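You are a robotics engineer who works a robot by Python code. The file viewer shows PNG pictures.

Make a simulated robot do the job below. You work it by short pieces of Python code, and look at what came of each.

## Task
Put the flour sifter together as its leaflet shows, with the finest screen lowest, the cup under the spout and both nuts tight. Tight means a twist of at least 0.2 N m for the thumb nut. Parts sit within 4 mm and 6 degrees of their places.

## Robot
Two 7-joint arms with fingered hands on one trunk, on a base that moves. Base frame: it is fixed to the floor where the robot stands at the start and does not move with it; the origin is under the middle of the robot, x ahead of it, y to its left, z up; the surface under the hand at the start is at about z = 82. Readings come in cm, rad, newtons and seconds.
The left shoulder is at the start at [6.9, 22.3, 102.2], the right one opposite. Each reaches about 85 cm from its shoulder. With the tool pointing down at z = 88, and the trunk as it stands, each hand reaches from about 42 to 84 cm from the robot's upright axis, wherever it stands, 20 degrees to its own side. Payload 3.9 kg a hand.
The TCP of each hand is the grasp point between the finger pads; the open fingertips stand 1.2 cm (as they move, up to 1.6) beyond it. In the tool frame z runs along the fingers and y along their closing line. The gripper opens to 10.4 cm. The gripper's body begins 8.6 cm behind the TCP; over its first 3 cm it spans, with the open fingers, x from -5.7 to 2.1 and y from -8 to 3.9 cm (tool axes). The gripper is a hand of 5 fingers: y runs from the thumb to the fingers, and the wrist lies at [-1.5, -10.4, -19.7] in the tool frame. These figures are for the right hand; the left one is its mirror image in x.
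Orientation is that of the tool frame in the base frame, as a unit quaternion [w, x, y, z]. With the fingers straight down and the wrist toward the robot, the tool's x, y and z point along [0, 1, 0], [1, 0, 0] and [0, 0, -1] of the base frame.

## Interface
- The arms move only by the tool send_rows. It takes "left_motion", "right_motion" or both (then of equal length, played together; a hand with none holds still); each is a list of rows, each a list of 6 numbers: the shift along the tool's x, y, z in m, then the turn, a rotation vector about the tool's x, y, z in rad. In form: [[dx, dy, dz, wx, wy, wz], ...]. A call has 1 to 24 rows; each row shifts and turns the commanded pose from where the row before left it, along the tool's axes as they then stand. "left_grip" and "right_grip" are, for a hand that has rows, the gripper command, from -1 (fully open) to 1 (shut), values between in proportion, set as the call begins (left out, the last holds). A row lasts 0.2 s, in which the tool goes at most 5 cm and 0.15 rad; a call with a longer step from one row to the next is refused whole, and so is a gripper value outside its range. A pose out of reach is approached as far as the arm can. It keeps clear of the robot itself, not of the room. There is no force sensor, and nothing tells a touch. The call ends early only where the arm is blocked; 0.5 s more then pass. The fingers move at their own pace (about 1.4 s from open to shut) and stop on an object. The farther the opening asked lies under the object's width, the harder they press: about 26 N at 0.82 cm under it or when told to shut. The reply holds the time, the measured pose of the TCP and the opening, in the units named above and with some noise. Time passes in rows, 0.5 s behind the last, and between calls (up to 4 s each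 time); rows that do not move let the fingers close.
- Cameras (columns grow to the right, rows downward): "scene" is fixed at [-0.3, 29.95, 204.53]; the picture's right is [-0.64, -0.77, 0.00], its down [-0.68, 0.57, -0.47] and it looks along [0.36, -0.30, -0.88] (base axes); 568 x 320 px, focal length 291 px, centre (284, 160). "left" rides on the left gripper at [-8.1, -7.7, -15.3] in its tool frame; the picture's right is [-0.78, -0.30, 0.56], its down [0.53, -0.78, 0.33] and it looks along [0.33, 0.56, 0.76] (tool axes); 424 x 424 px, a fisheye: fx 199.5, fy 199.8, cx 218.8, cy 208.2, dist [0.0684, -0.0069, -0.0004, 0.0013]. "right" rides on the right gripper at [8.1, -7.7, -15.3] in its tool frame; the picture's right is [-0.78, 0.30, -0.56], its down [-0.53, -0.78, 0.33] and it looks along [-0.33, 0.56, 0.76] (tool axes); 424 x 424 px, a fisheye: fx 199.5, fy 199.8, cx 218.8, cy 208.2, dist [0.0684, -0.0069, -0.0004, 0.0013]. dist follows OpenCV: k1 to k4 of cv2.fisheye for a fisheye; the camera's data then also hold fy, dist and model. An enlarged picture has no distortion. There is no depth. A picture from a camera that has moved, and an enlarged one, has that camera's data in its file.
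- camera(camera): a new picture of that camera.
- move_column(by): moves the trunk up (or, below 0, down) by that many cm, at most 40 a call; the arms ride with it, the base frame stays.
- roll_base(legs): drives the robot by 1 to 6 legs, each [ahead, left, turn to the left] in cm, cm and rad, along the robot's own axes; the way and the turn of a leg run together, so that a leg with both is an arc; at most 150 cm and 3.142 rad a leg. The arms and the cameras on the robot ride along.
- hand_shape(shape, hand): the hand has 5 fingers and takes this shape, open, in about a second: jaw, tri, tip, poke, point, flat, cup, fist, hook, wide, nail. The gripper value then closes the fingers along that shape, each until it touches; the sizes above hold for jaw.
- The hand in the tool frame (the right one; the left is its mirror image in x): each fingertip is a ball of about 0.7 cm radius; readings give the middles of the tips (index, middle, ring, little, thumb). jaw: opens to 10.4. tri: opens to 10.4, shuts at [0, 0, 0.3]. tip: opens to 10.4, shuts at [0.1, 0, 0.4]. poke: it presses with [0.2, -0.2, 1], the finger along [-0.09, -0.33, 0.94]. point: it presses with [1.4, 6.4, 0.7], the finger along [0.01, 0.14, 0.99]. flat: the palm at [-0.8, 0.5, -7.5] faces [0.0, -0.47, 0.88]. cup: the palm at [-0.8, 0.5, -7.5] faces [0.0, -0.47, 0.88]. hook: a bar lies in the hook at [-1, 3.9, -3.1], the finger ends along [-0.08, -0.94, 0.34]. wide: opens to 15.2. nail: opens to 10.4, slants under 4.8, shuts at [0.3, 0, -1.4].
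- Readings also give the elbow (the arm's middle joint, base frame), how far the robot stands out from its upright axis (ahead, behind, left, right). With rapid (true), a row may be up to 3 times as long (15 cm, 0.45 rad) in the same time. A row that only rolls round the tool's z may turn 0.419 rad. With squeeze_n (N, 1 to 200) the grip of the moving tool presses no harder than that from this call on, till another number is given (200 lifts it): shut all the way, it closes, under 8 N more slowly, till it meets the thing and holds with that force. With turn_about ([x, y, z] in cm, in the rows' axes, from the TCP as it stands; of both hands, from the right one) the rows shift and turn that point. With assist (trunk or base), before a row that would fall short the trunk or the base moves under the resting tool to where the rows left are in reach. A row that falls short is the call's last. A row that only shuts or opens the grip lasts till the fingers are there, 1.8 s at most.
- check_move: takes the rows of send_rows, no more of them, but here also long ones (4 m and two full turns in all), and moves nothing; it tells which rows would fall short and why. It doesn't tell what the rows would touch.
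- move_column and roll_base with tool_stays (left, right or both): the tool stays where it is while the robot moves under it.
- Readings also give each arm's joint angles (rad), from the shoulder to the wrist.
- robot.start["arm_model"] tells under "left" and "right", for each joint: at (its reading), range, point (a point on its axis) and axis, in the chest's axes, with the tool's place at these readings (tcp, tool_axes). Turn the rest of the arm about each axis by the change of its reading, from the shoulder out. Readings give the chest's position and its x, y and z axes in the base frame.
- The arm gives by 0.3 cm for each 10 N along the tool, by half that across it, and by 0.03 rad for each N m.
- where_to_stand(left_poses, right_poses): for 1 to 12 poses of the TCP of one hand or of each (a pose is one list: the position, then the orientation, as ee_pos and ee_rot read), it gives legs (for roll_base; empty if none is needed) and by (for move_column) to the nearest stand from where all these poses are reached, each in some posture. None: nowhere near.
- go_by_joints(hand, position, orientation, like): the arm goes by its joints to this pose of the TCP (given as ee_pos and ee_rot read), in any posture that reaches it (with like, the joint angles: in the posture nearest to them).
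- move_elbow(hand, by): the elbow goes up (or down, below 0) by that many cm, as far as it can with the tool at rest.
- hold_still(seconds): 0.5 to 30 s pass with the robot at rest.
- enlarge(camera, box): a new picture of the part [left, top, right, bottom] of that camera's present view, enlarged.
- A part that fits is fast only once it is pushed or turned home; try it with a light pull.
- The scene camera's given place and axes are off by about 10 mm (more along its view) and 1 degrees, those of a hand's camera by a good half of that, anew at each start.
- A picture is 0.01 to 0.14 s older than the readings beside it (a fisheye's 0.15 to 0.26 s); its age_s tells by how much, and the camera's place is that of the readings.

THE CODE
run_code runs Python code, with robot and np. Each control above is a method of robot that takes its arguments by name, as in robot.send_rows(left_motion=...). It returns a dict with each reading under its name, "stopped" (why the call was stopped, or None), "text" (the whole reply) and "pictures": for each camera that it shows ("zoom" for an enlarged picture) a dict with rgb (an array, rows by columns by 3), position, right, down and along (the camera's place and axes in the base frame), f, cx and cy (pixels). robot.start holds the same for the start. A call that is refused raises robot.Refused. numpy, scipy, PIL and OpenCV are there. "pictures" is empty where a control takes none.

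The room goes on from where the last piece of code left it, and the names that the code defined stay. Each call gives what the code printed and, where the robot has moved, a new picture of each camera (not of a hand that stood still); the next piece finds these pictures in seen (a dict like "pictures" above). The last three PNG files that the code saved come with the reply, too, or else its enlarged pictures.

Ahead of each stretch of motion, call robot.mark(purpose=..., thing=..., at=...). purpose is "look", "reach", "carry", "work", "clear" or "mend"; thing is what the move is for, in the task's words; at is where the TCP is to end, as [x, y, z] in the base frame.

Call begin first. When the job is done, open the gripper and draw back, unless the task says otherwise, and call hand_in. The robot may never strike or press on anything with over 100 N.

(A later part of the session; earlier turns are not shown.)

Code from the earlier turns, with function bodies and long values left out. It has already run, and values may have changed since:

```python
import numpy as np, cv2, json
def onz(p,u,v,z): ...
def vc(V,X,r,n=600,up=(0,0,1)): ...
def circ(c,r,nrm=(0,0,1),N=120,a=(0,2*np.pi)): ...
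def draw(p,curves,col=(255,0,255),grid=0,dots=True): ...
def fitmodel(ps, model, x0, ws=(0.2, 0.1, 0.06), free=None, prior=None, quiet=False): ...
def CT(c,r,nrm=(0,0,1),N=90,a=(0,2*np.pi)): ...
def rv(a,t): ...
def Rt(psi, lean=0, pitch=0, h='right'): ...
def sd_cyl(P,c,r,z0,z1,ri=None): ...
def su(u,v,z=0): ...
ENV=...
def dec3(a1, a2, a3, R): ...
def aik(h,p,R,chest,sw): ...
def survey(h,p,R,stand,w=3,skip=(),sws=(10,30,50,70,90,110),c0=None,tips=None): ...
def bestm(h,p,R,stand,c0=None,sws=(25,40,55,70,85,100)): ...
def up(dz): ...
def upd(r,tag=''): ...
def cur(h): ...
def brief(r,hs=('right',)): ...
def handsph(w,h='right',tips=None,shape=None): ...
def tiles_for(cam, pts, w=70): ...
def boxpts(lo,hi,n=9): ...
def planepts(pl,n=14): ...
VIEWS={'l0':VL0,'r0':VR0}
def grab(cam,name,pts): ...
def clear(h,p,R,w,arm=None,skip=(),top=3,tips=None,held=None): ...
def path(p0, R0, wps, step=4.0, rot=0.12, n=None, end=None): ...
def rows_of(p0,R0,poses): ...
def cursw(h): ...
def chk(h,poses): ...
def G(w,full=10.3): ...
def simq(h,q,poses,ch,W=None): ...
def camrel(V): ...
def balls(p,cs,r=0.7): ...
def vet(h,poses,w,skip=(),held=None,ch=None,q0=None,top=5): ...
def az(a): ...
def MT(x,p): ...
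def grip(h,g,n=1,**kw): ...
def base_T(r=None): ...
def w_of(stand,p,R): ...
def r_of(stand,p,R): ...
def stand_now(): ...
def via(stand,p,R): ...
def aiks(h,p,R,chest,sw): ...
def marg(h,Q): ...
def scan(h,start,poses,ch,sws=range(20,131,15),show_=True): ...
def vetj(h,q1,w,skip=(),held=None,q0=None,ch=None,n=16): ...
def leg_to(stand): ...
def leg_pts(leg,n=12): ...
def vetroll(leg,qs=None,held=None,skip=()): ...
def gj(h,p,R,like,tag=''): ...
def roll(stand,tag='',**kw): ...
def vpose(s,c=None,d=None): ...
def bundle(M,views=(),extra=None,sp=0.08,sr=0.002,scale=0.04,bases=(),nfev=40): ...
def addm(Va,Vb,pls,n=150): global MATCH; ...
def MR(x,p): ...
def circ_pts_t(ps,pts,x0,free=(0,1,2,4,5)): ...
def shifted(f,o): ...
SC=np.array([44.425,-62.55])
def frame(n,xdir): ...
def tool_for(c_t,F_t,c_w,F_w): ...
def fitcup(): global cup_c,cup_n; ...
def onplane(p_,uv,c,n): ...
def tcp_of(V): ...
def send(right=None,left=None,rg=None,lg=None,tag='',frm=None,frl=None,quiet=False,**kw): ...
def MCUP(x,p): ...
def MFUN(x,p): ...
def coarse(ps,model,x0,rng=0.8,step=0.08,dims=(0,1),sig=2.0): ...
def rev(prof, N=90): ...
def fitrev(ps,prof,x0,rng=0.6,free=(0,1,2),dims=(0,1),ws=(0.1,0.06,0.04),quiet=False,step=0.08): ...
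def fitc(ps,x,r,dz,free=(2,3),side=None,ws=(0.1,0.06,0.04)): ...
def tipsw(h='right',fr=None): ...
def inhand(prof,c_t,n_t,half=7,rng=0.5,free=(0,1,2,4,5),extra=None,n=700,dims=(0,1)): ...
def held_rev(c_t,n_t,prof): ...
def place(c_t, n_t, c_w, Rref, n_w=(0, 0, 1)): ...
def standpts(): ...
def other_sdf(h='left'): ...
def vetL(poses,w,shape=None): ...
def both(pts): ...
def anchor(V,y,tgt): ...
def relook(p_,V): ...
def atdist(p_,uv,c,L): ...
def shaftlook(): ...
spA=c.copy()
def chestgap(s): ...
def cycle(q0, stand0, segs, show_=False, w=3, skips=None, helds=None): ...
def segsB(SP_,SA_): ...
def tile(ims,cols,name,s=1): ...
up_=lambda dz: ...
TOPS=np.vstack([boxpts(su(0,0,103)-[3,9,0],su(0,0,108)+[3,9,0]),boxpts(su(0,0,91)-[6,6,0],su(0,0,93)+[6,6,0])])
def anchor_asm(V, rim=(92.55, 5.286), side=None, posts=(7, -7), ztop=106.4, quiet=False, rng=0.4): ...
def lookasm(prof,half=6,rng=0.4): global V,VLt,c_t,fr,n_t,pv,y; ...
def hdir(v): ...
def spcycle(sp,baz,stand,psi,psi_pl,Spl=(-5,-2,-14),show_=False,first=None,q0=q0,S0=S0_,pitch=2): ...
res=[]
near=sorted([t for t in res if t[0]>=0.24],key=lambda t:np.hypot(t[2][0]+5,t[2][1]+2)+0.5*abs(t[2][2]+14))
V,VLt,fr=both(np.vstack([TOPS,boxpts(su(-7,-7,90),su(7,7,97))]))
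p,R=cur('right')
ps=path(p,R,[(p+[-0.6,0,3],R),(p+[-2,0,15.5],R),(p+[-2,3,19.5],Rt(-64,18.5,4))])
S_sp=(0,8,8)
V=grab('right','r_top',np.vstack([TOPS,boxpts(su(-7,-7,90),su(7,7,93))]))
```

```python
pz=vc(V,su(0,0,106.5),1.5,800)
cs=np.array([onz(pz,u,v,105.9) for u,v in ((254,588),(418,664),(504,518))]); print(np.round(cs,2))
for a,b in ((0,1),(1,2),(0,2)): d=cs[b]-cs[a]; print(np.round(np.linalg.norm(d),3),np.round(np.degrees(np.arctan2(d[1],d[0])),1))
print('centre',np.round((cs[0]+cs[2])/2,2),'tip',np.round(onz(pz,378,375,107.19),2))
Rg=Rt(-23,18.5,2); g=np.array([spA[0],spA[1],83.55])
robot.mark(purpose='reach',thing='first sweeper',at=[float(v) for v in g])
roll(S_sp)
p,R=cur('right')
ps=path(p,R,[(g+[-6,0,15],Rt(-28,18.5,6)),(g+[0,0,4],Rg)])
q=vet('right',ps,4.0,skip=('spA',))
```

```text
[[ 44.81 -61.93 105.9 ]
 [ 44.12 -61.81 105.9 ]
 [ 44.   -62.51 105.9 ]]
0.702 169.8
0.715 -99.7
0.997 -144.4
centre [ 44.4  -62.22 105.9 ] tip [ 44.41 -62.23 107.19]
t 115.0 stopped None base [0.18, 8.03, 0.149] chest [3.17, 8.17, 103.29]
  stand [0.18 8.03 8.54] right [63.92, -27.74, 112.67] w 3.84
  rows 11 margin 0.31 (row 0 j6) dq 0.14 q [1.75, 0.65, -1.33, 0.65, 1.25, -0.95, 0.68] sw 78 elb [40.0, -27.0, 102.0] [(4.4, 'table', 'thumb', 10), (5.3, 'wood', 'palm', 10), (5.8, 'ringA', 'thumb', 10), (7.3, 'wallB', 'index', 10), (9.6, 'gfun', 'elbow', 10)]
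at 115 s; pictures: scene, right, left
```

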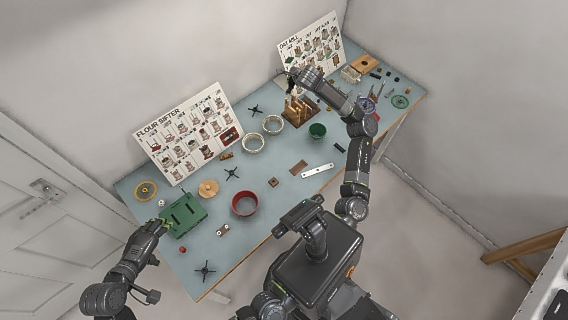

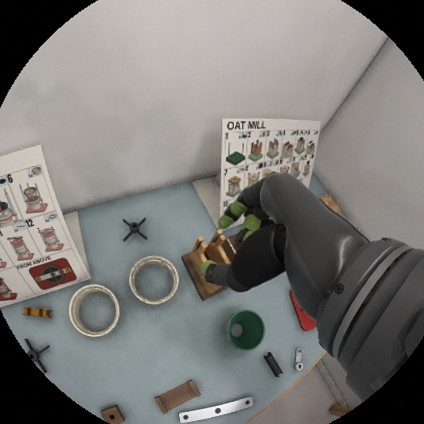

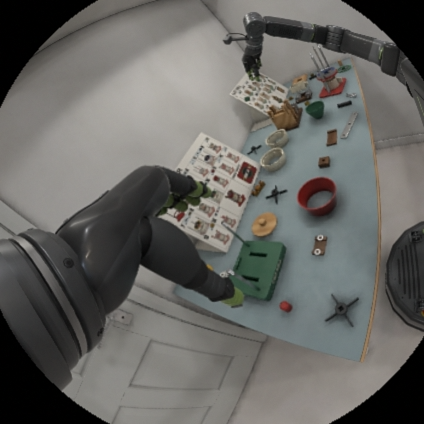

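```python
Va=grab('right','r12',np.vstack([boxpts(spA-[5,5,2],spA+[5,5,0]),boxpts([62,-29,82],[74,-3,86])]))
r=send(right=ps,frm=(p,R),tag='hover spA')
Vb=grab('right','r13',boxpts(spA-[5,5,2],spA+[5,5,7])); fr=tcp_of(Vb); print(fr[0])
pa,pb=vc(Va,spA,5,700),vc(Vb,spA,5,700)
tile([draw(p_,[circ(spA,1.25,N=40)],grid=50) for p_ in (pa,pb)],2,'a.png')
```

```text
t 117.7 stopped None base [0.18, 8.03, 0.149] chest [3.06, 8.27, 103.53]
  right [83.0, -22.53, 87.52] [-0.075, 0.824, 0.543, 0.145] w 3.84 q [1.74, 0.65, -1.32, 0.66, 1.23, -0.95, 0.69] elb [39.58, -27.29, 102.28] sw 77
  err right [ 0.04  0.11 -0.03] [ 0.15 -0.11  0.09]
[ 83.19933813 -22.65118682  87.56555016]
at 118 s; pictures: scene, right, a.png
```

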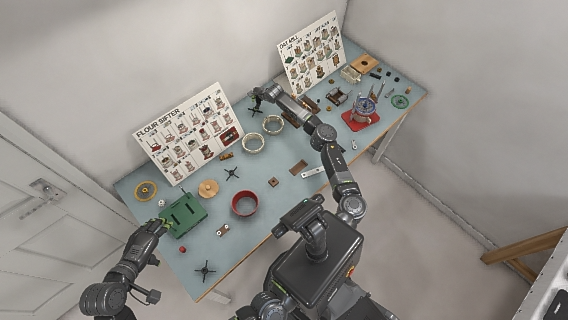

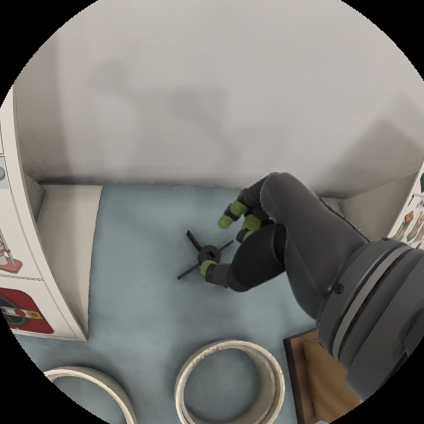

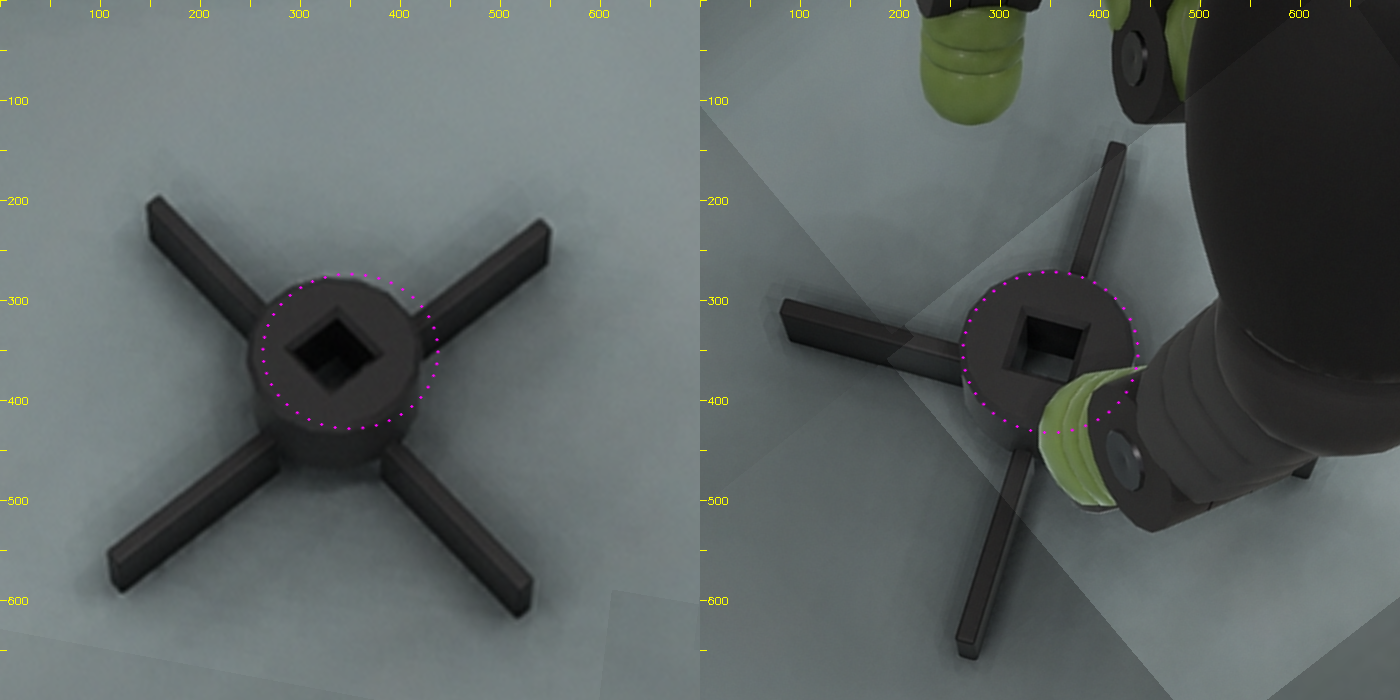

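```python
def LS(a,b,n=14):
    t=np.linspace(0,1,n)[:,None]; d=(b-a)/np.linalg.norm(b-a); return a+(b-a)*t,np.tile(d,(n,1))
def spframe(x):
    n=np.array([x[4],x[5],1.]); return frame(n/np.linalg.norm(n),az(np.degrees(x[3])))
SPD=[4.15,0.27,-1.04,-2.19,1.25]
def spmodel(x,p):
    F=spframe(x); c=np.array(x[:3]); re,t,zt_,zb,rh=x[6:11] if len(x)>6 else SPD; o=[]
    x0=p.get('x0',x); F0=spframe(x0); cam=(p['position']-x0[:3])@F0; a0=np.arctan2(*(p['position']-x0[:3])[[1,0]])+np.pi
    o.append(CT(c,rh,F[:,2],30,(a0-1.5,a0+1.5)))
    for k in range(4):
        if k in p.get('hide',()): continue
        e=rv([0,0,1],k*np.pi/2); u,v=e[:,0],e[:,1]; s=np.sign(cam@v); se=cam@u>re
        P=lambda a,b,z:c+F@(a*u+b*v+[0,0,z])
        o.append(LS(P(2.0,-s*t/2,zt_),P(re-0.1,-s*t/2,zt_))); o.append(LS(P(2.0,s*t/2,zb),P(re-0.1,s*t/2,zb)))
        z=zb if se else zt_; o.append(LS(P(re,-t/4,z),P(re,t/4,z),4))
    return o
def fitsp(ps,x0,free=(0,1,2,3),rng=0.4,ws=(0.15,0.1,0.05,0.03),dims=(0,1)):
    x0=np.array(x0,float)
    for p in ps: p['x0']=x0.copy()
    if rng: x0=coarse(ps,spmodel,x0,rng,0.06,dims)
    return fitmodel(ps,spmodel,x0,ws,free=free)
print(az(30))
x=fitsp([pb],list(spA)+[np.radians(32.8),0,0]+SPD,free=(0,1,3,6,7,8,9,10))
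print(np.degrees(x[3]))
xa=fitsp([pa],list(spA)+[np.radians(32.8),0,0]+SPD,free=(0,1,3,6,7,8,9,10))
tile([draw(pb,[a for a,b in spmodel(x,pb)]+balls(pb,[tipsw(fr=fr)[i] for i in (0,4)])),draw(pa,[a for a,b in spmodel(xa,pa)])],2,'a.png')
```

```text
[0.8660254 0.5       0.       ]
fit [ 83.023 -22.594  83.967   0.575   0.      0.      4.137   0.228  -0.912
  -2.071   1.263] med 0.003 inl 0.97
32.917851391216026
fit [ 82.92  -22.398  83.967   0.575   0.      0.      4.17    0.292  -1.002
  -1.996   1.266] med 0.001 inl 1.0
at 118 s; pictures: a.png
```

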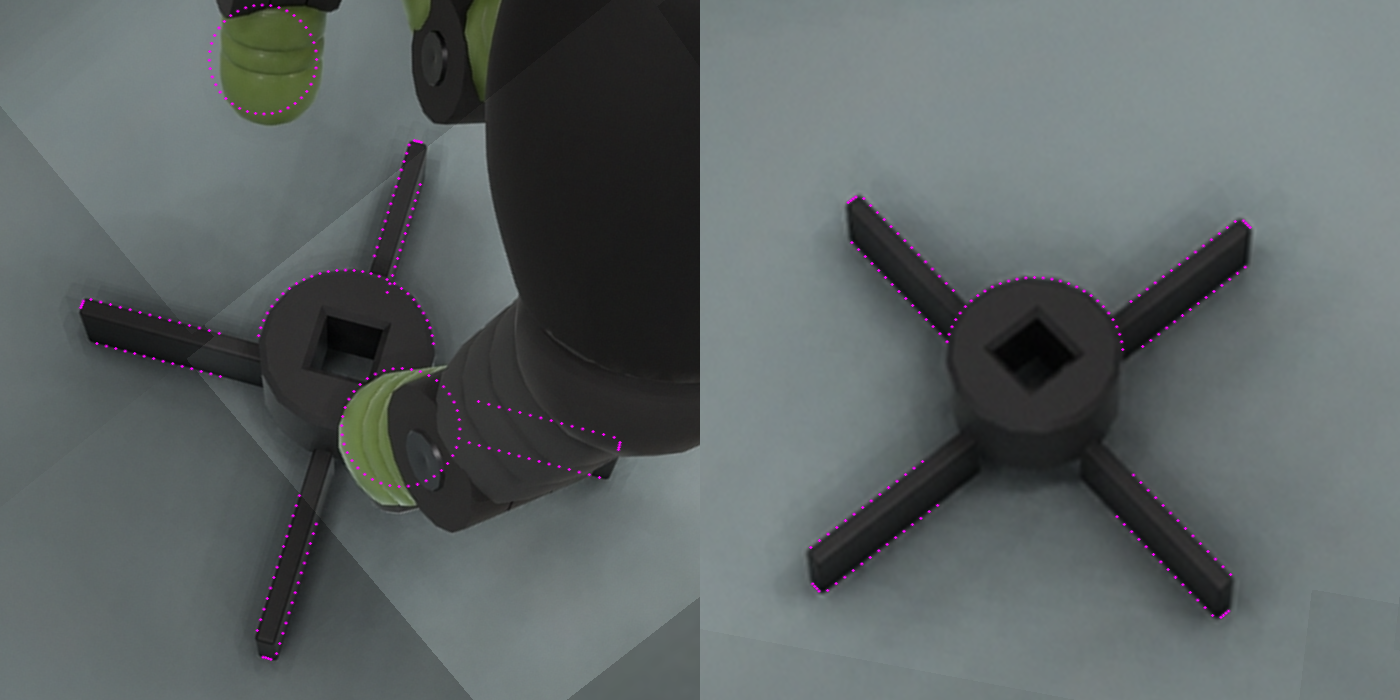

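```python
SPD=[4.14,0.24,-0.93,-2.06,1.26]
spA=x[:3].copy(); Rg=Rt(-23,18.5,2)
g=np.array([spA[0],spA[1],spA[2]-0.55])-Rg@np.array([0.1,0.1,0.35]); print(g)
r=send(right=path(*fr,[(g,Rg)],step=1.5),frm=fr,tag='down spA')
Vb=grab('right','r14',boxpts(spA-[5,5,2],spA+[5,5,3])); fr=tcp_of(Vb); print(fr[0])
pb=vc(Vb,spA,5,900)
x=fitsp([pb],list(spA)+[np.radians(32.9),0,0]+SPD,free=(0,1,2,3))
T=tipsw(fr=fr); print('hub in tool',np.round((x[:3]-[0,0,0.55]-fr[0])@fr[1],2),'tips rel hub top',np.round(T[0]-x[:3],2),np.round(T[4]-x[:3],2))
tile([draw(pb,[a for a,b in spmodel(x,pb)]+balls(pb,[T[i] for i in (0,4)]))],1,'a.png')
```

```text
[ 82.83950068 -22.73830453  83.71351216]
t 119.0 stopped None base [0.18, 8.03, 0.149] chest [3.05, 8.26, 103.53]
  right [82.62, -22.73, 83.76] [-0.075, 0.824, 0.543, 0.145] w 3.84 q [1.66, 0.68, -1.31, 0.72, 1.21, -0.9, 0.74] elb [38.67, -28.63, 100.46] sw 78
  err right [-0.22  0.01  0.05] [ 0.15 -0.11  0.09]
[ 82.68476726 -22.80267401  83.8877083 ]
fit [ 83.063 -22.622  83.766   0.571   0.      0.      4.14    0.24   -0.93
  -2.06    1.26 ] med 0.005 inl 0.93
hub in tool [0.08 0.25 0.75] tips rel hub top [ 2.17 -1.1  -0.17] [-2.8   0.96 -0.26]
at 119 s; pictures: scene, right, a.png
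```

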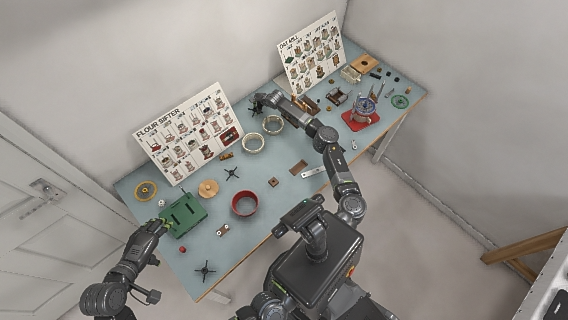

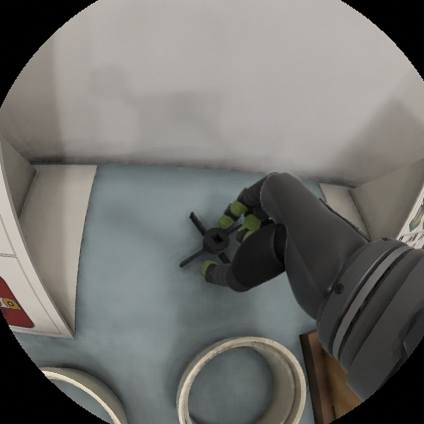

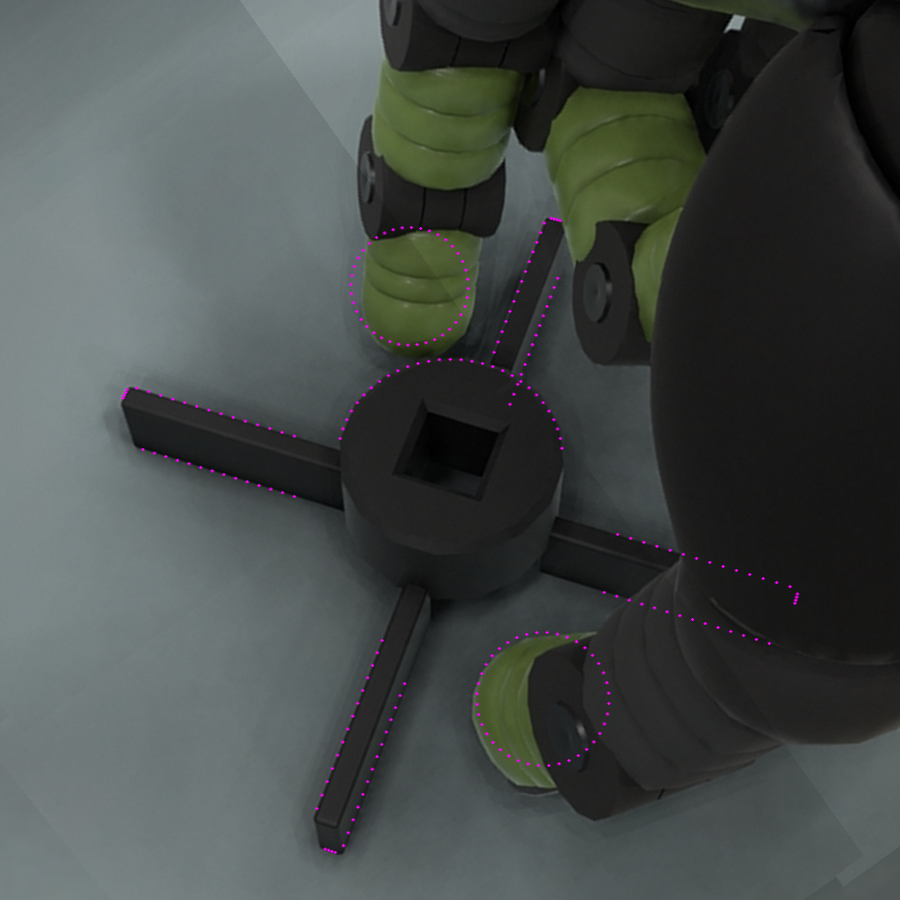

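```python
p,R=fr
r=send(right=[(p+[0.06,0.15,-0.22],R)],frm=fr,tag='fine',quiet=True)
grip('right',1.0,squeeze_n=10)
Vb=grab('right','r15',boxpts(spA-[5,5,2],spA+[5,5,3])); fr=tcp_of(Vb); print(fr[0])
pb=vc(Vb,spA,5,900)
x=fitsp([pb],x,free=(0,1,2,3,4,5),rng=0.5)
T=tipsw(fr=fr); print('hub in tool',np.round((x[:3]-[0,0,0.55]-fr[0])@fr[1],2),'tips rel hub top',np.round(T[0]-x[:3],2),np.round(T[4]-x[:3],2))
tile([draw(pb,[a for a,b in spmodel(x,pb)]+balls(pb,[T[i] for i in (0,4)]))],1,'a.png')
```

```text
err right [ 0.01  0.19 -0.15] [-0.32  0.45  0.11]
grip t 121.1 None w 2.03 [[-0.01, 1.49, 0.4], [-0.83, -0.3, -5.21], [-2.36, -0.71, -6.06], [-3.62, -0.84, -6.71], [0.04, -1.92, 0.3]]
[ 82.75045087 -22.57999598  83.46057605]
fit [ 8.2629e+01 -2.2364e+01  8.3901e+01  5.8900e-01 -4.5000e-02 -6.5000e-02
  4.1400e+00  2.4000e-01 -9.3000e-01 -2.0600e+00  1.2600e+00] med 0.007 inl 0.92
hub in tool [ 0.11 -0.2   0.14] tips rel hub top [ 1.54 -0.71 -0.77] [-1.58  0.67 -0.78]
at 121 s; pictures: scene, right, a.png
```

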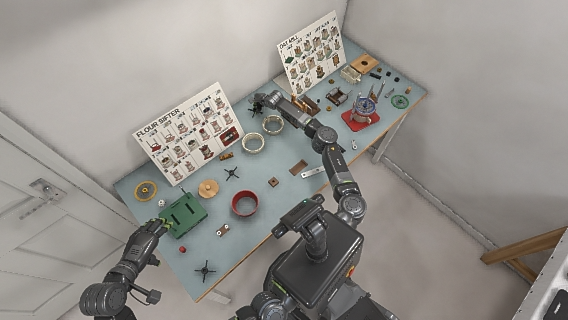

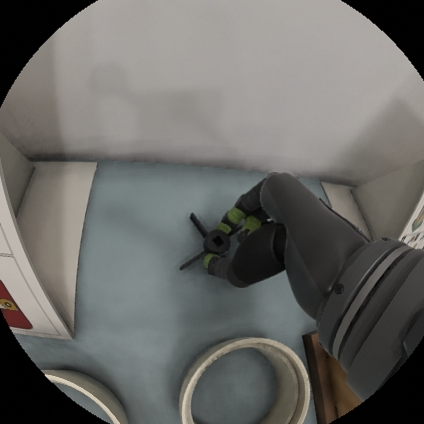

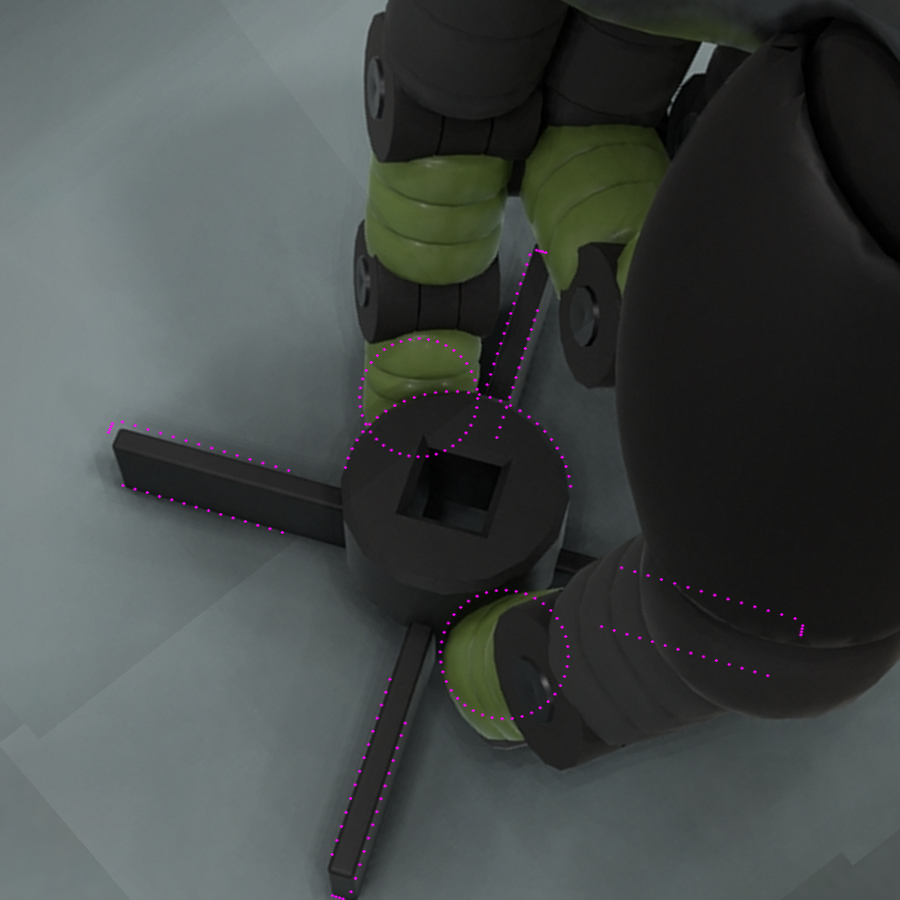

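```python
Spl=(-5,-2,-14); Rpl=Rt(-66.5,18.5,2)
c_t=(x[:3]-fr[0])@fr[1]; F_t=fr[1].T@frame(np.array([0,0,1.]),az(33.2))
hsp=held_rev(c_t,F_t[:,2],[(4.15,-2.06),(4.15,-0.93),(1.26,0)])
ENV.pop('spA',None)
p,R=cur('right')
hiS=w_of(stand_now(),*r_of(Spl,su(-1.0,0.5,111.5),Rpl)); print(hiS[0])
ps=path(p,R,[(p+[0,0,1.5],R),(p+[-0.5,0,5],R),(p+[-6,0,16],Rt(-28,18.5,6)),hiS],step=3.5)
q=vet('right',ps,2.2,held=hsp); vetroll(leg_to(Spl),{'right':q},hsp)
robot.mark(purpose='carry',thing='first sweeper',at=[float(v) for v in su(0,0,93.4)])
r=send(right=ps,frm=(p,R),tag='lift spA')
def spinhand(extra=None,rng=0.4,hide=(),free=(0,1,2,3,4,5),n=900):
    global c_t,F_t
    p,R=cur('right'); c=p+R@c_t; pts=boxpts(c-[5,5,2.5],c+[5,5,1])
    V=grab('right','tmp',pts if extra is None else np.vstack([pts,extra])); fr=tcp_of(V); c=fr[0]+fr[1]@c_t; F=fr[1]@F_t; nn=F[:,2]
    pv=vc(V,c-[0,0,0.7],5.2,n); pv['hide']=hide
    x=fitsp([pv],list(c)+[np.arctan2(F[1,0],F[0,0]),nn[0]/nn[2],nn[1]/nn[2]]+SPD,free=free,rng=rng)
    F=spframe(x); print('in tool',np.round((x[:3]-fr[0])@fr[1],2),np.round(fr[1].T@F[:,2],3),'az %.1f tilt %.1f'%(np.degrees(x[3]),np.degrees(np.arccos(F[2,2]))))
    return V,pv,x,fr
V,pv,x,fr=spinhand(hide=(2,))
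tile([draw(pv,[a for a,b in spmodel(x,pv)],grid=50)],1,'a.png')
```

```text
[ 67.9568706  -28.66799454 111.5       ]
  rows 12 margin 0.35 (row 11 j6) dq 0.13 q [2.17, 0.95, -1.3, 1.23, 1.07, -1.65, 1.15] sw 68 elb [32.0, -36.0, 111.0] [(0.9, 'table', 'held', 0), (4.4, 'ringA', 'thumb', 0), (4.6, 'wood', 'palm', 0), (7.6, 'wallB', 'held', 0), (8.3, 'rack', 'little', 0)]
  roll [-4.73, -10.33, -0.39] chest gap 11.1 [(2.6, 'shaft', 'right', 'held', 14), (3.3, 'postL', 'right', 'held', 12), (4.5, 'postR', 'right', 'held', 15), (14.9, 'wood', 'right', 'held', 0)]
t 124.1 stopped None base [0.18, 8.03, 0.149] chest [3.01, 8.23, 103.49]
  right [67.89, -29.0, 111.43] [-0.05, 0.91, 0.382, 0.153] w 2.03 q [2.19, 0.96, -1.32, 1.24, 1.08, -1.66, 1.16] elb [31.75, -36.15, 111.39] sw 68
  err right [-0.07 -0.33 -0.07] [ 0.26  0.32 -0.1 ]
fit [ 6.81350e+01 -2.85770e+01  1.11916e+02  1.96000e-01 -2.00000e-03
  2.00000e-02  4.14000e+00  2.40000e-01 -9.30000e-01 -2.06000e+00
  1.26000e+00] med 0.005 inl 0.95
in tool [ 0.43 -0.22 -0.44] [ 0.332  0.011 -0.943] az 11.3 tilt 1.2
at 124 s; pictures: scene, right, a.png
```

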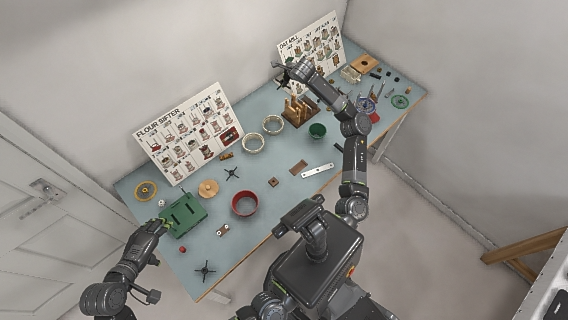

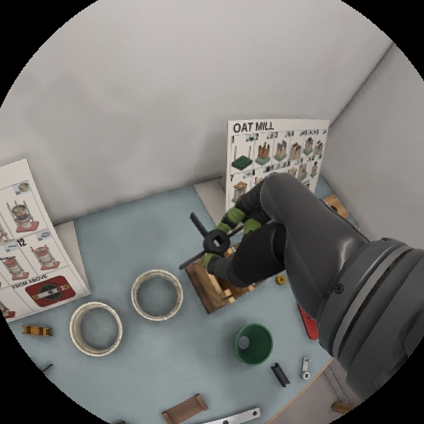

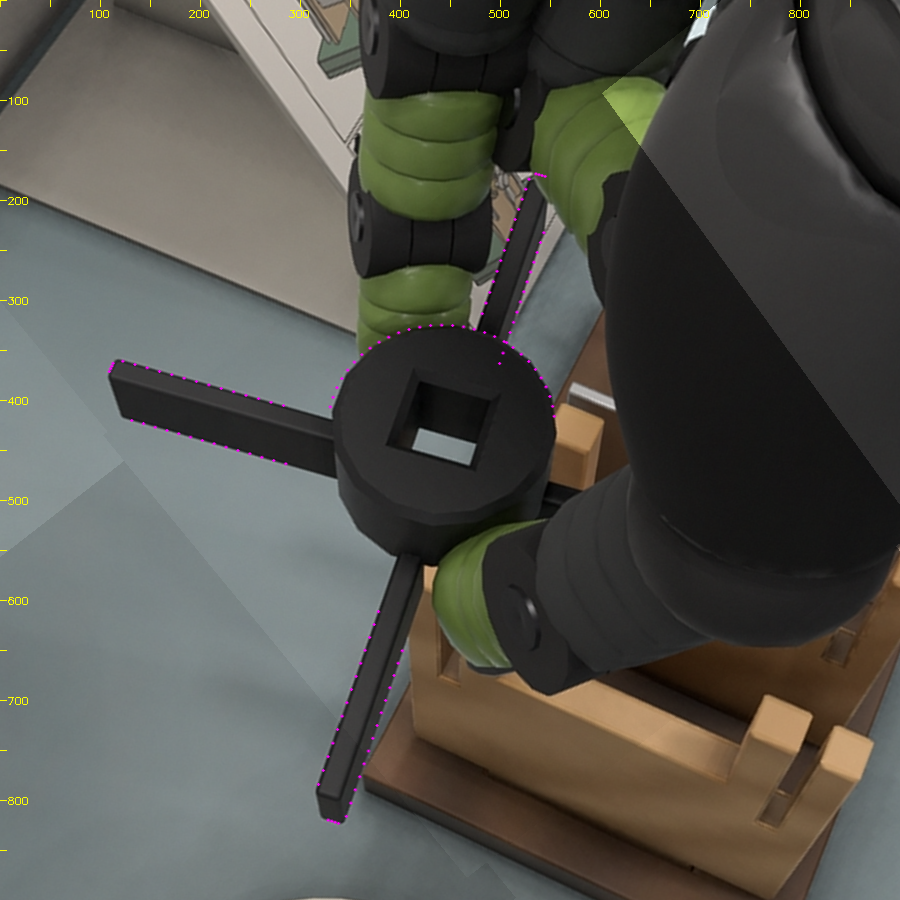

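```python
c_t=(x[:3]-fr[0])@fr[1]; F_t=fr[1].T@spframe(x)
roll(Spl)
V,pv,x,fr=spinhand(extra=TOPS,hide=(2,))
VLt=grab('left','tmpl',np.vstack([TOPS,boxpts(su(-8,-4,104),su(5,4,114))]))
pl_=vc(VLt,su(0,0,109),5.5,900)
tile([draw(pv,[a for a,b in spmodel(x,pv)]+[circ(su(0,0,107.19),0.2,N=16)]+standpts(),grid=50),draw(pl_,[a for a,b in spmodel(x,pv)]+[circ(su(0,0,107.19),0.2,N=16)]+standpts(),grid=50)],2,'a.png')
```

```text
t 126.1 stopped None base [-5.11, -2.14, -0.253] chest [-2.08, -2.84, 103.28]
  stand [ -5.11  -2.14 -14.5 ] right [43.57, -61.83, 111.3] w 2.01
fit [ 4.37870e+01 -6.15940e+01  1.11985e+02 -1.95000e-01  2.00000e-03
  1.50000e-02  4.14000e+00  2.40000e-01 -9.30000e-01 -2.06000e+00
  1.26000e+00] med 0.006 inl 0.95
in tool [ 0.42 -0.2  -0.43] [ 0.326  0.014 -0.945] az -11.2 tilt 0.8
at 126 s; pictures: scene, right, left, a.png
```

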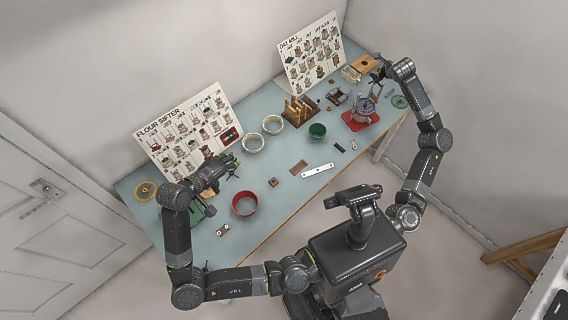

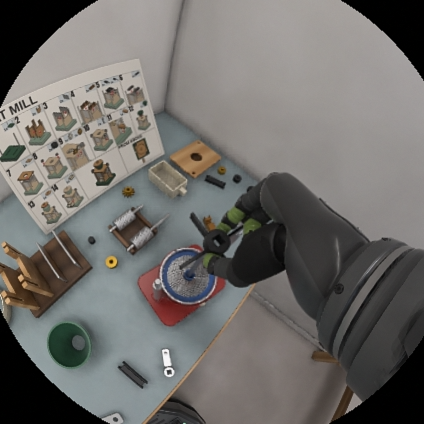

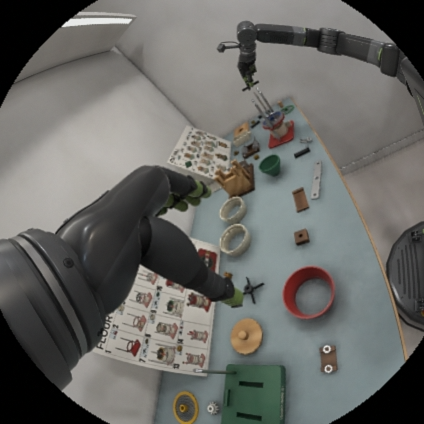

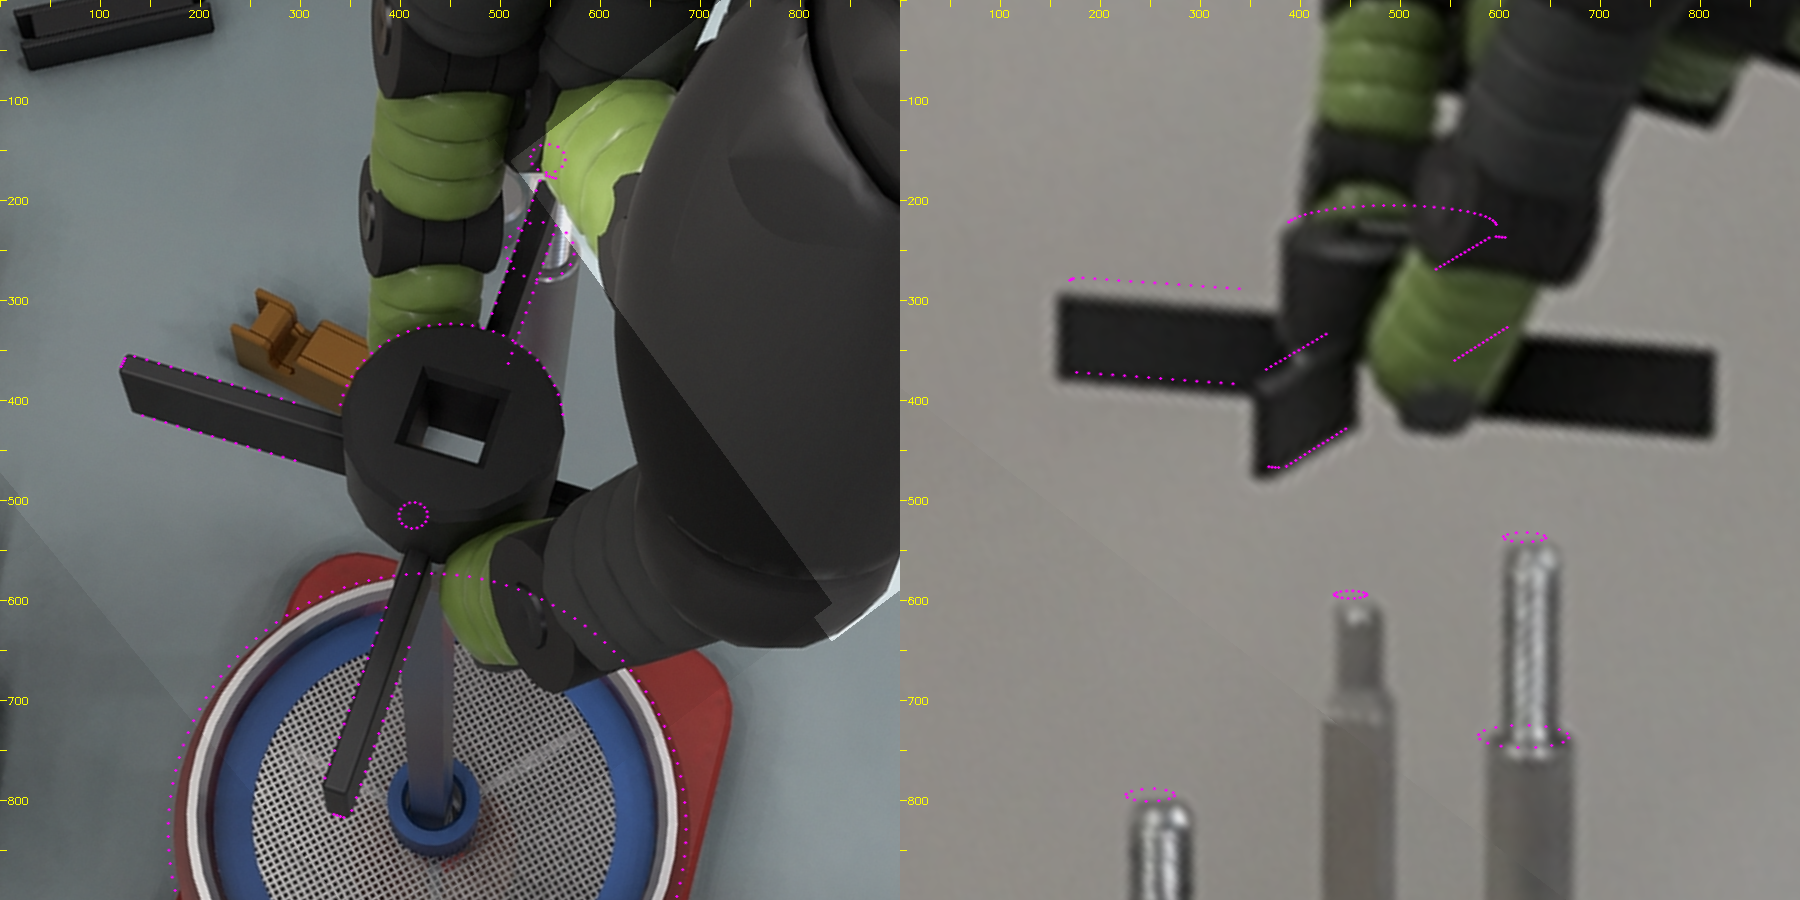

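```python
Vt=VIEWS['r_top']; ia=anchor_asm(Vt,posts=(7,))
pz=vc(Vt,su(0,0,107.19),0.8,450)
yt=fitrev([pz],[(0.19,0)],su(0,0,107.19),rng=0.2,free=(0,1),ws=(0.05,0.03),step=0.02); print('shaft tip offset',np.round(yt[:2]-SC,3))
ib=anchor_asm(V,posts=(7,),side=(-30,200))
tile(ia+[draw(pz,[circ(yt[:3],0.19,N=30)])]+ib,3,'a.png')
```

```text
fit [ 0.069  0.208 -0.158] med 0.006 inl 0.91
fit [ 44.361 -62.513 107.19    0.      0.      0.   ] med 0.008 inl 0.9
shaft tip offset [-0.064  0.037]
fit [-0.143  0.14  -0.025] med 0.004 inl 0.94
at 126 s; pictures: a.png
```

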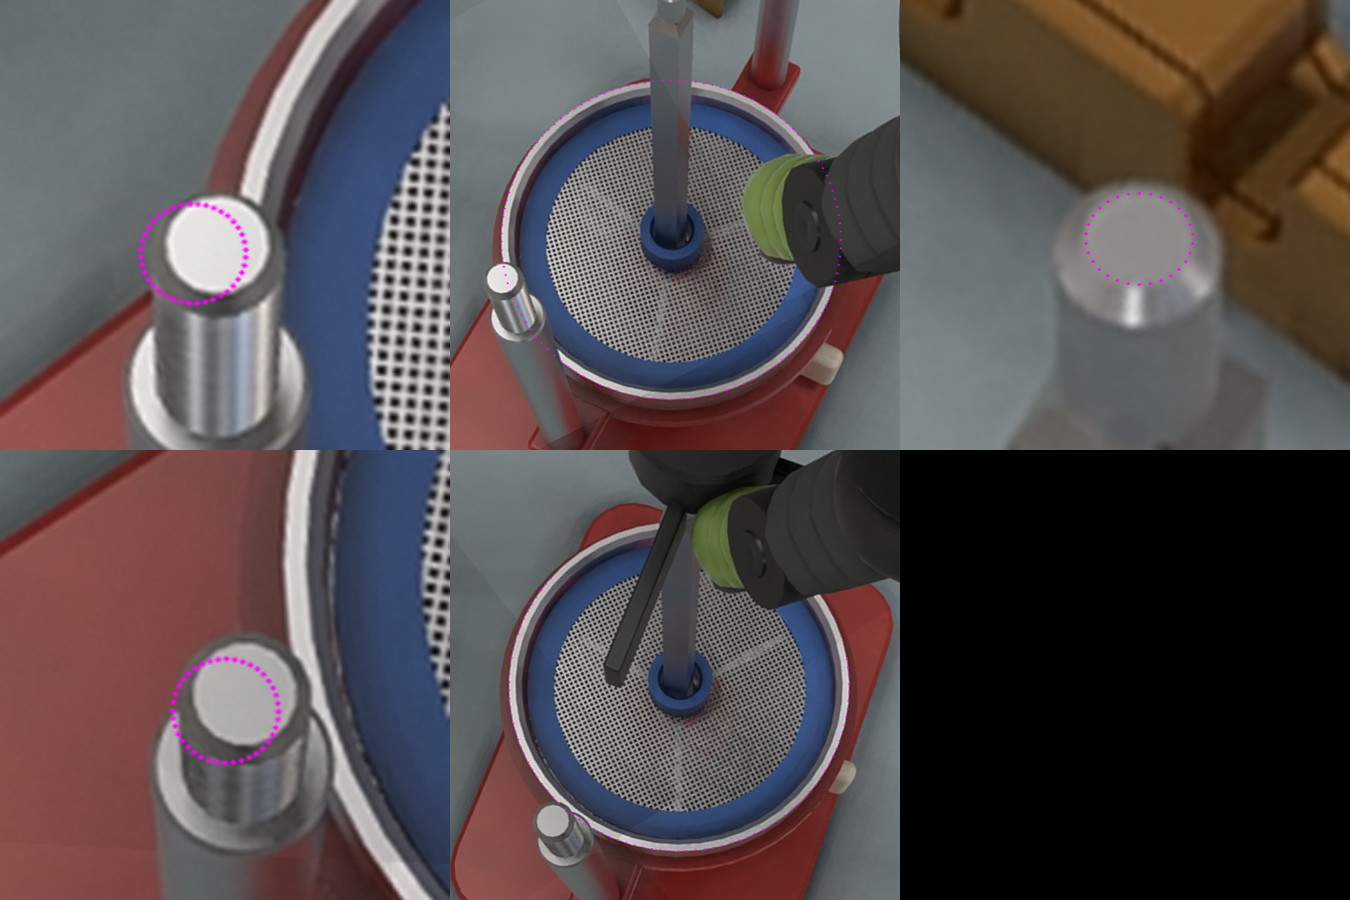

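```python
def posttip(V,v=7,guess=(0,0),rng=0.3):
    c=su(0,v,106.4)+[guess[0],guess[1],0]; pz=vc(V,c,1.0,400)
    y=fitrev([pz],[(0.295,0),(0.405,-0.11,'near',1.3)],c,rng=rng,free=(0,1),ws=(0.05,0.03),step=0.03,quiet=True)
    return y[:3],draw(pz,[circ(y[:3],0.295,N=30)])
a1,im1=posttip(Vt,guess=(-0.1,-0.05)); a2,im2=posttip(V,guess=(-0.1,-0.05))
print(a1-su(0,7,106.4),a2-su(0,7,106.4)); DSH=yt[:3]-a1; print('shaft tip from post L tip',np.round(DSH,3))
tipR=a2+DSH; print('tip in this view',tipR)
# left view: anchor on the shaft tip
pl_=vc(VLt,su(0,0,109),5.5,900); X=onplane(pl_,(459,602),tipR,np.array(pl_['along'])); print('left sees tip at',X-tipR); anchor(VLt,X,tipR)
pv=vc(V,x[:3]-[0,0,0.7],5.2,900); pv['hide']=(2,); pl_=vc(VLt,su(0,0,109),5.5,900); pl_['hide']=(3,)
x1=fitsp([pv],x,free=(0,1,2,3,4,5),rng=0.3)
x2=fitsp([pv,pl_],x1,free=(0,1,2,3,4,5),rng=None,ws=(0.2,0.1,0.05,0.03))
print(np.round(x1[:3]-tipR,2),np.round(x2[:3]-tipR,2))
tile([draw(pv,[a for a,b in spmodel(x2,pv)]),draw(pl_,[a for a,b in spmodel(x2,pl_)]+[circ(tipR,0.2,N=16)]),im1,im2],2,'a.png')
```

```text
[-0.07323598 -0.13143367  0.        ] [-0.00521611 -0.1485531   0.        ]
shaft tip from post L tip [-1.29 -6.71  0.79]
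tip in this view [ 44.42903638 -62.53028606 107.19      ]
left sees tip at [-0.11889364  0.00215355 -0.09001048]
fit [ 4.39310e+01 -6.17340e+01  1.12011e+02 -1.95000e-01  2.00000e-03
  1.50000e-02  4.14000e+00  2.40000e-01 -9.30000e-01 -2.06000e+00
  1.26000e+00] med 0.006 inl 0.94
fit [ 4.3933e+01 -6.1805e+01  1.1190e+02 -1.9500e-01 -2.0000e-03  2.0000e-03
  4.1400e+00  2.4000e-01 -9.3000e-01 -2.0600e+00  1.2600e+00] med 0.009 inl 0.85
[-0.5   0.8   4.82] [-0.5   0.73  4.71]
at 126 s; pictures: a.png
```

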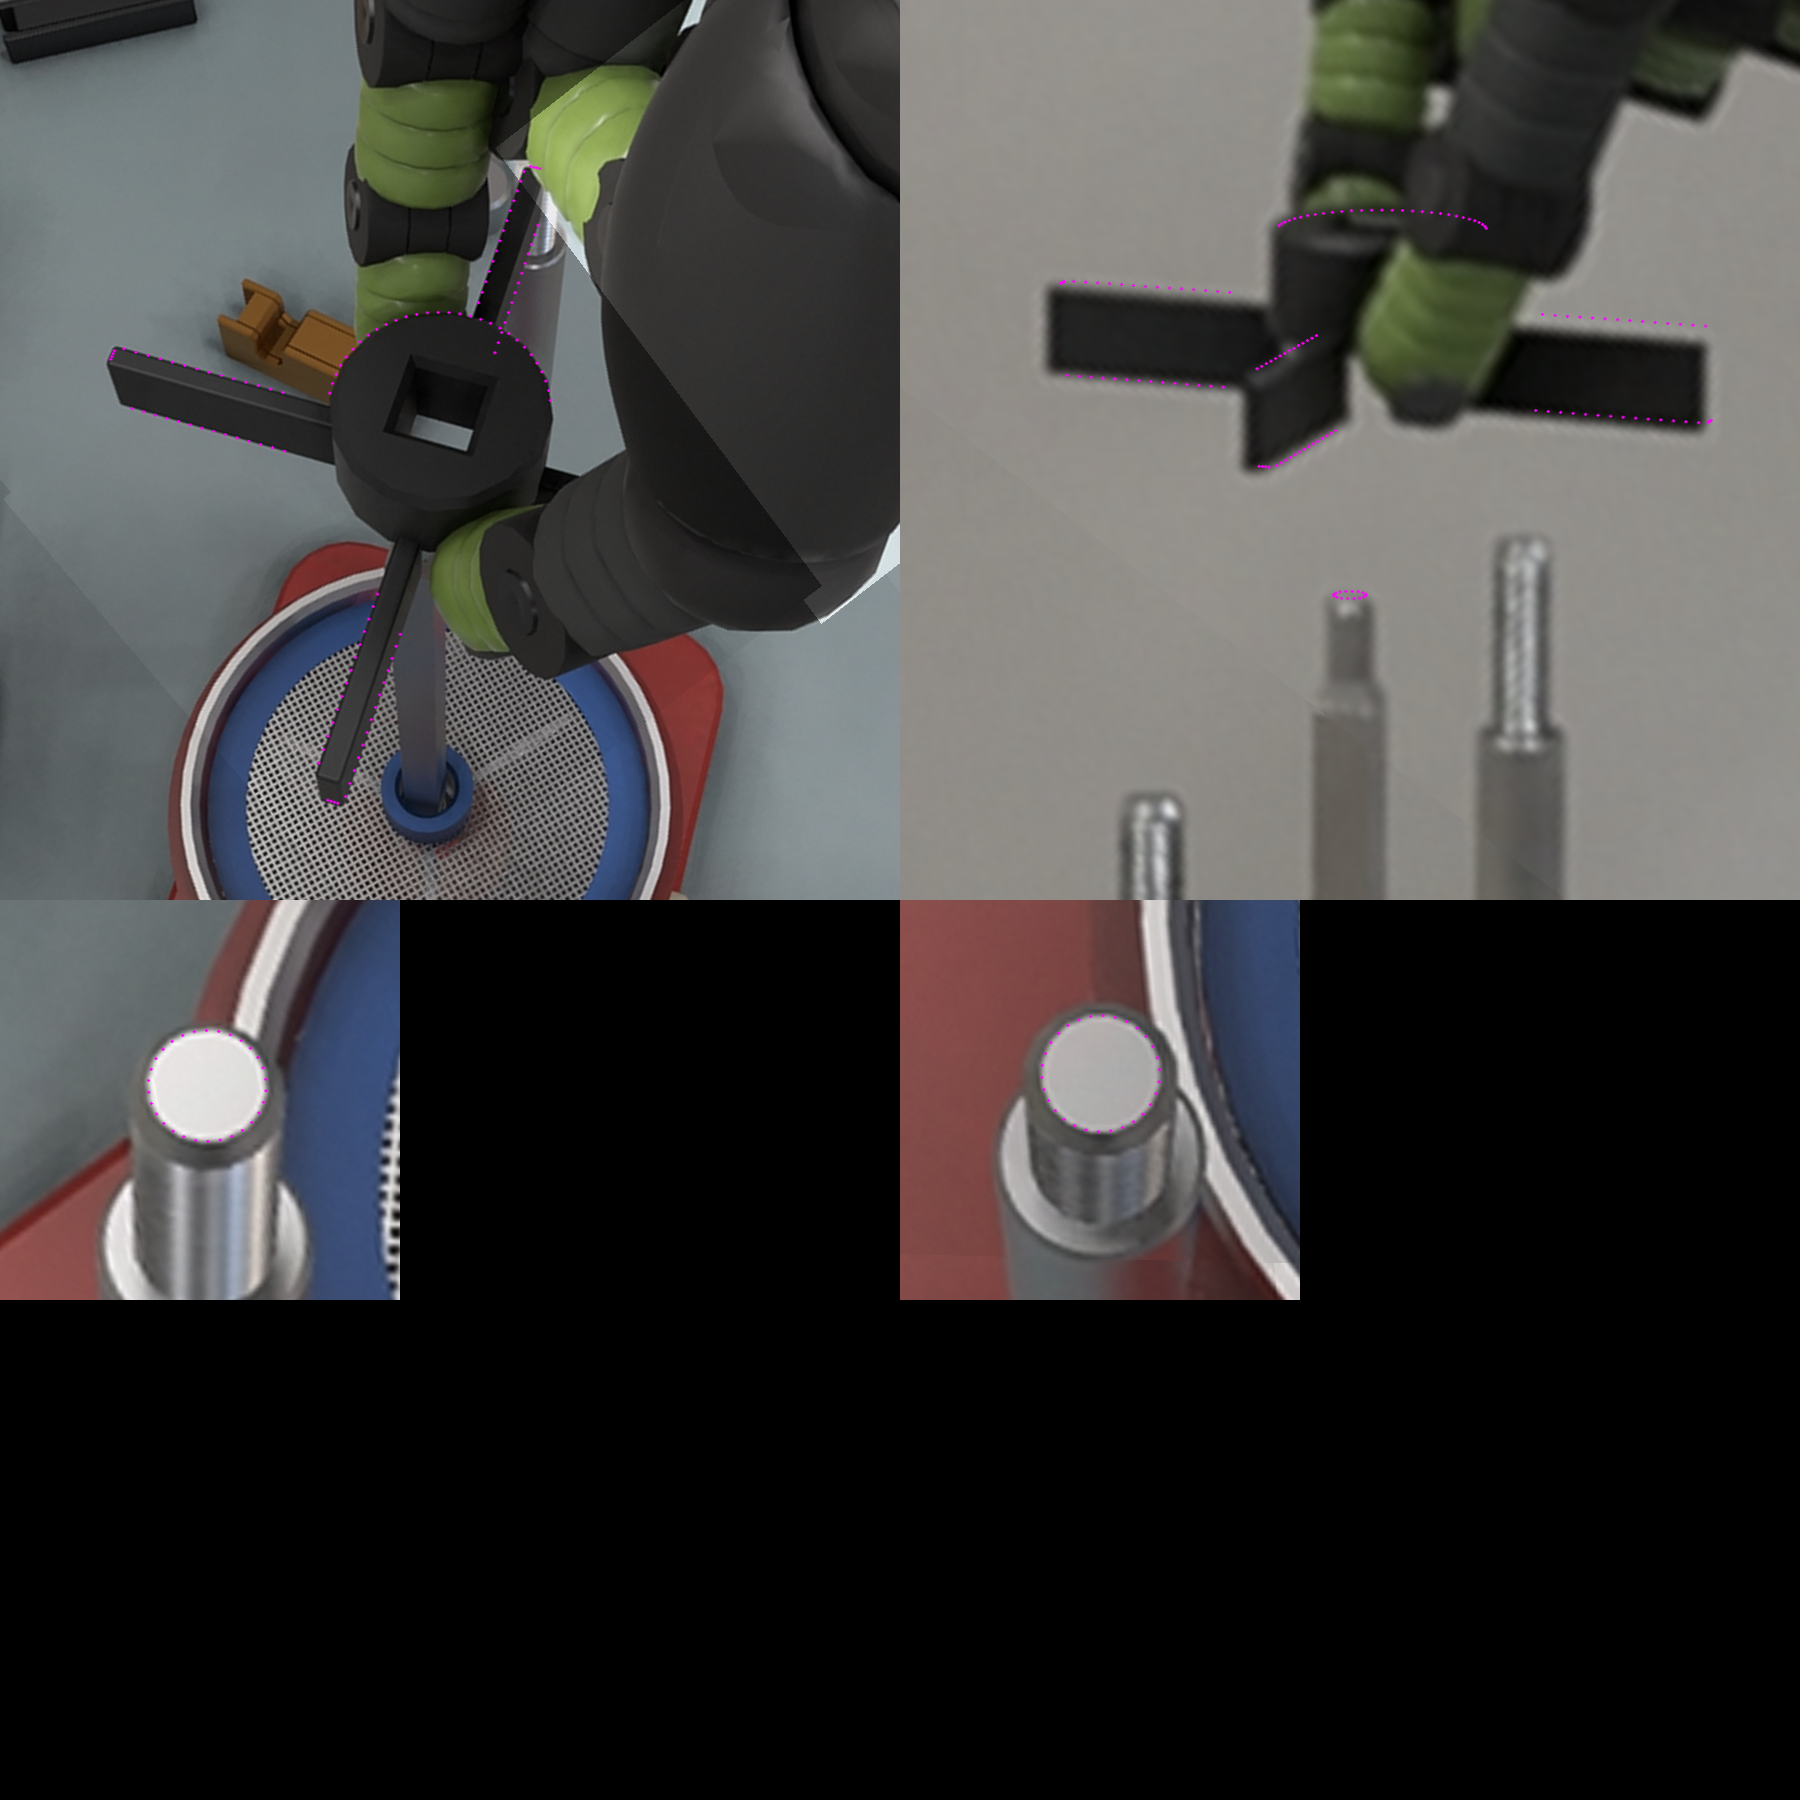

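```python
p,R=fr; Rn=rv([0,0,1],np.radians(1.0))@R; c=p+R@c_t
pn=c+[0.45,-0.70,-3.15]-Rn@c_t
r=send(right=path(p,R,[(pn,Rn)],step=1.5),frm=fr,tag='over tip',quiet=True)
def lookon(z,rng=0.4,half=2.2):
    global V,pv,x,fr,VLt
    V,pv,x,fr=spinhand(extra=TOPS,hide=(2,),rng=rng)
    VLt=grab('left','tmpl',np.vstack([TOPS,boxpts(su(-8,-4,z-3),su(5,4,z+5))]))
    pl_=vc(VLt,su(0,0,z),5.5,900); pz=vc(V,x[:3]-[0,0,0.7],half,900)
    tile([draw(pz,[],grid=50),draw(pl_,[],grid=50)],2,'a.png'); return pz,pl_
pz,pl_=lookon(107.5)
```

```text
err right [ 0.04  0.02 -0.08] [ 0.14  0.28 -0.07]
fit [ 4.43930e+01 -6.22160e+01  1.08909e+02 -1.79000e-01  5.00000e-03
  1.50000e-02  4.14000e+00  2.40000e-01 -9.30000e-01 -2.06000e+00
  1.26000e+00] med 0.005 inl 0.96
in tool [ 0.42 -0.21 -0.44] [ 0.327  0.015 -0.945] az -10.3 tilt 0.9
at 127 s; pictures: scene, right, a.png
```

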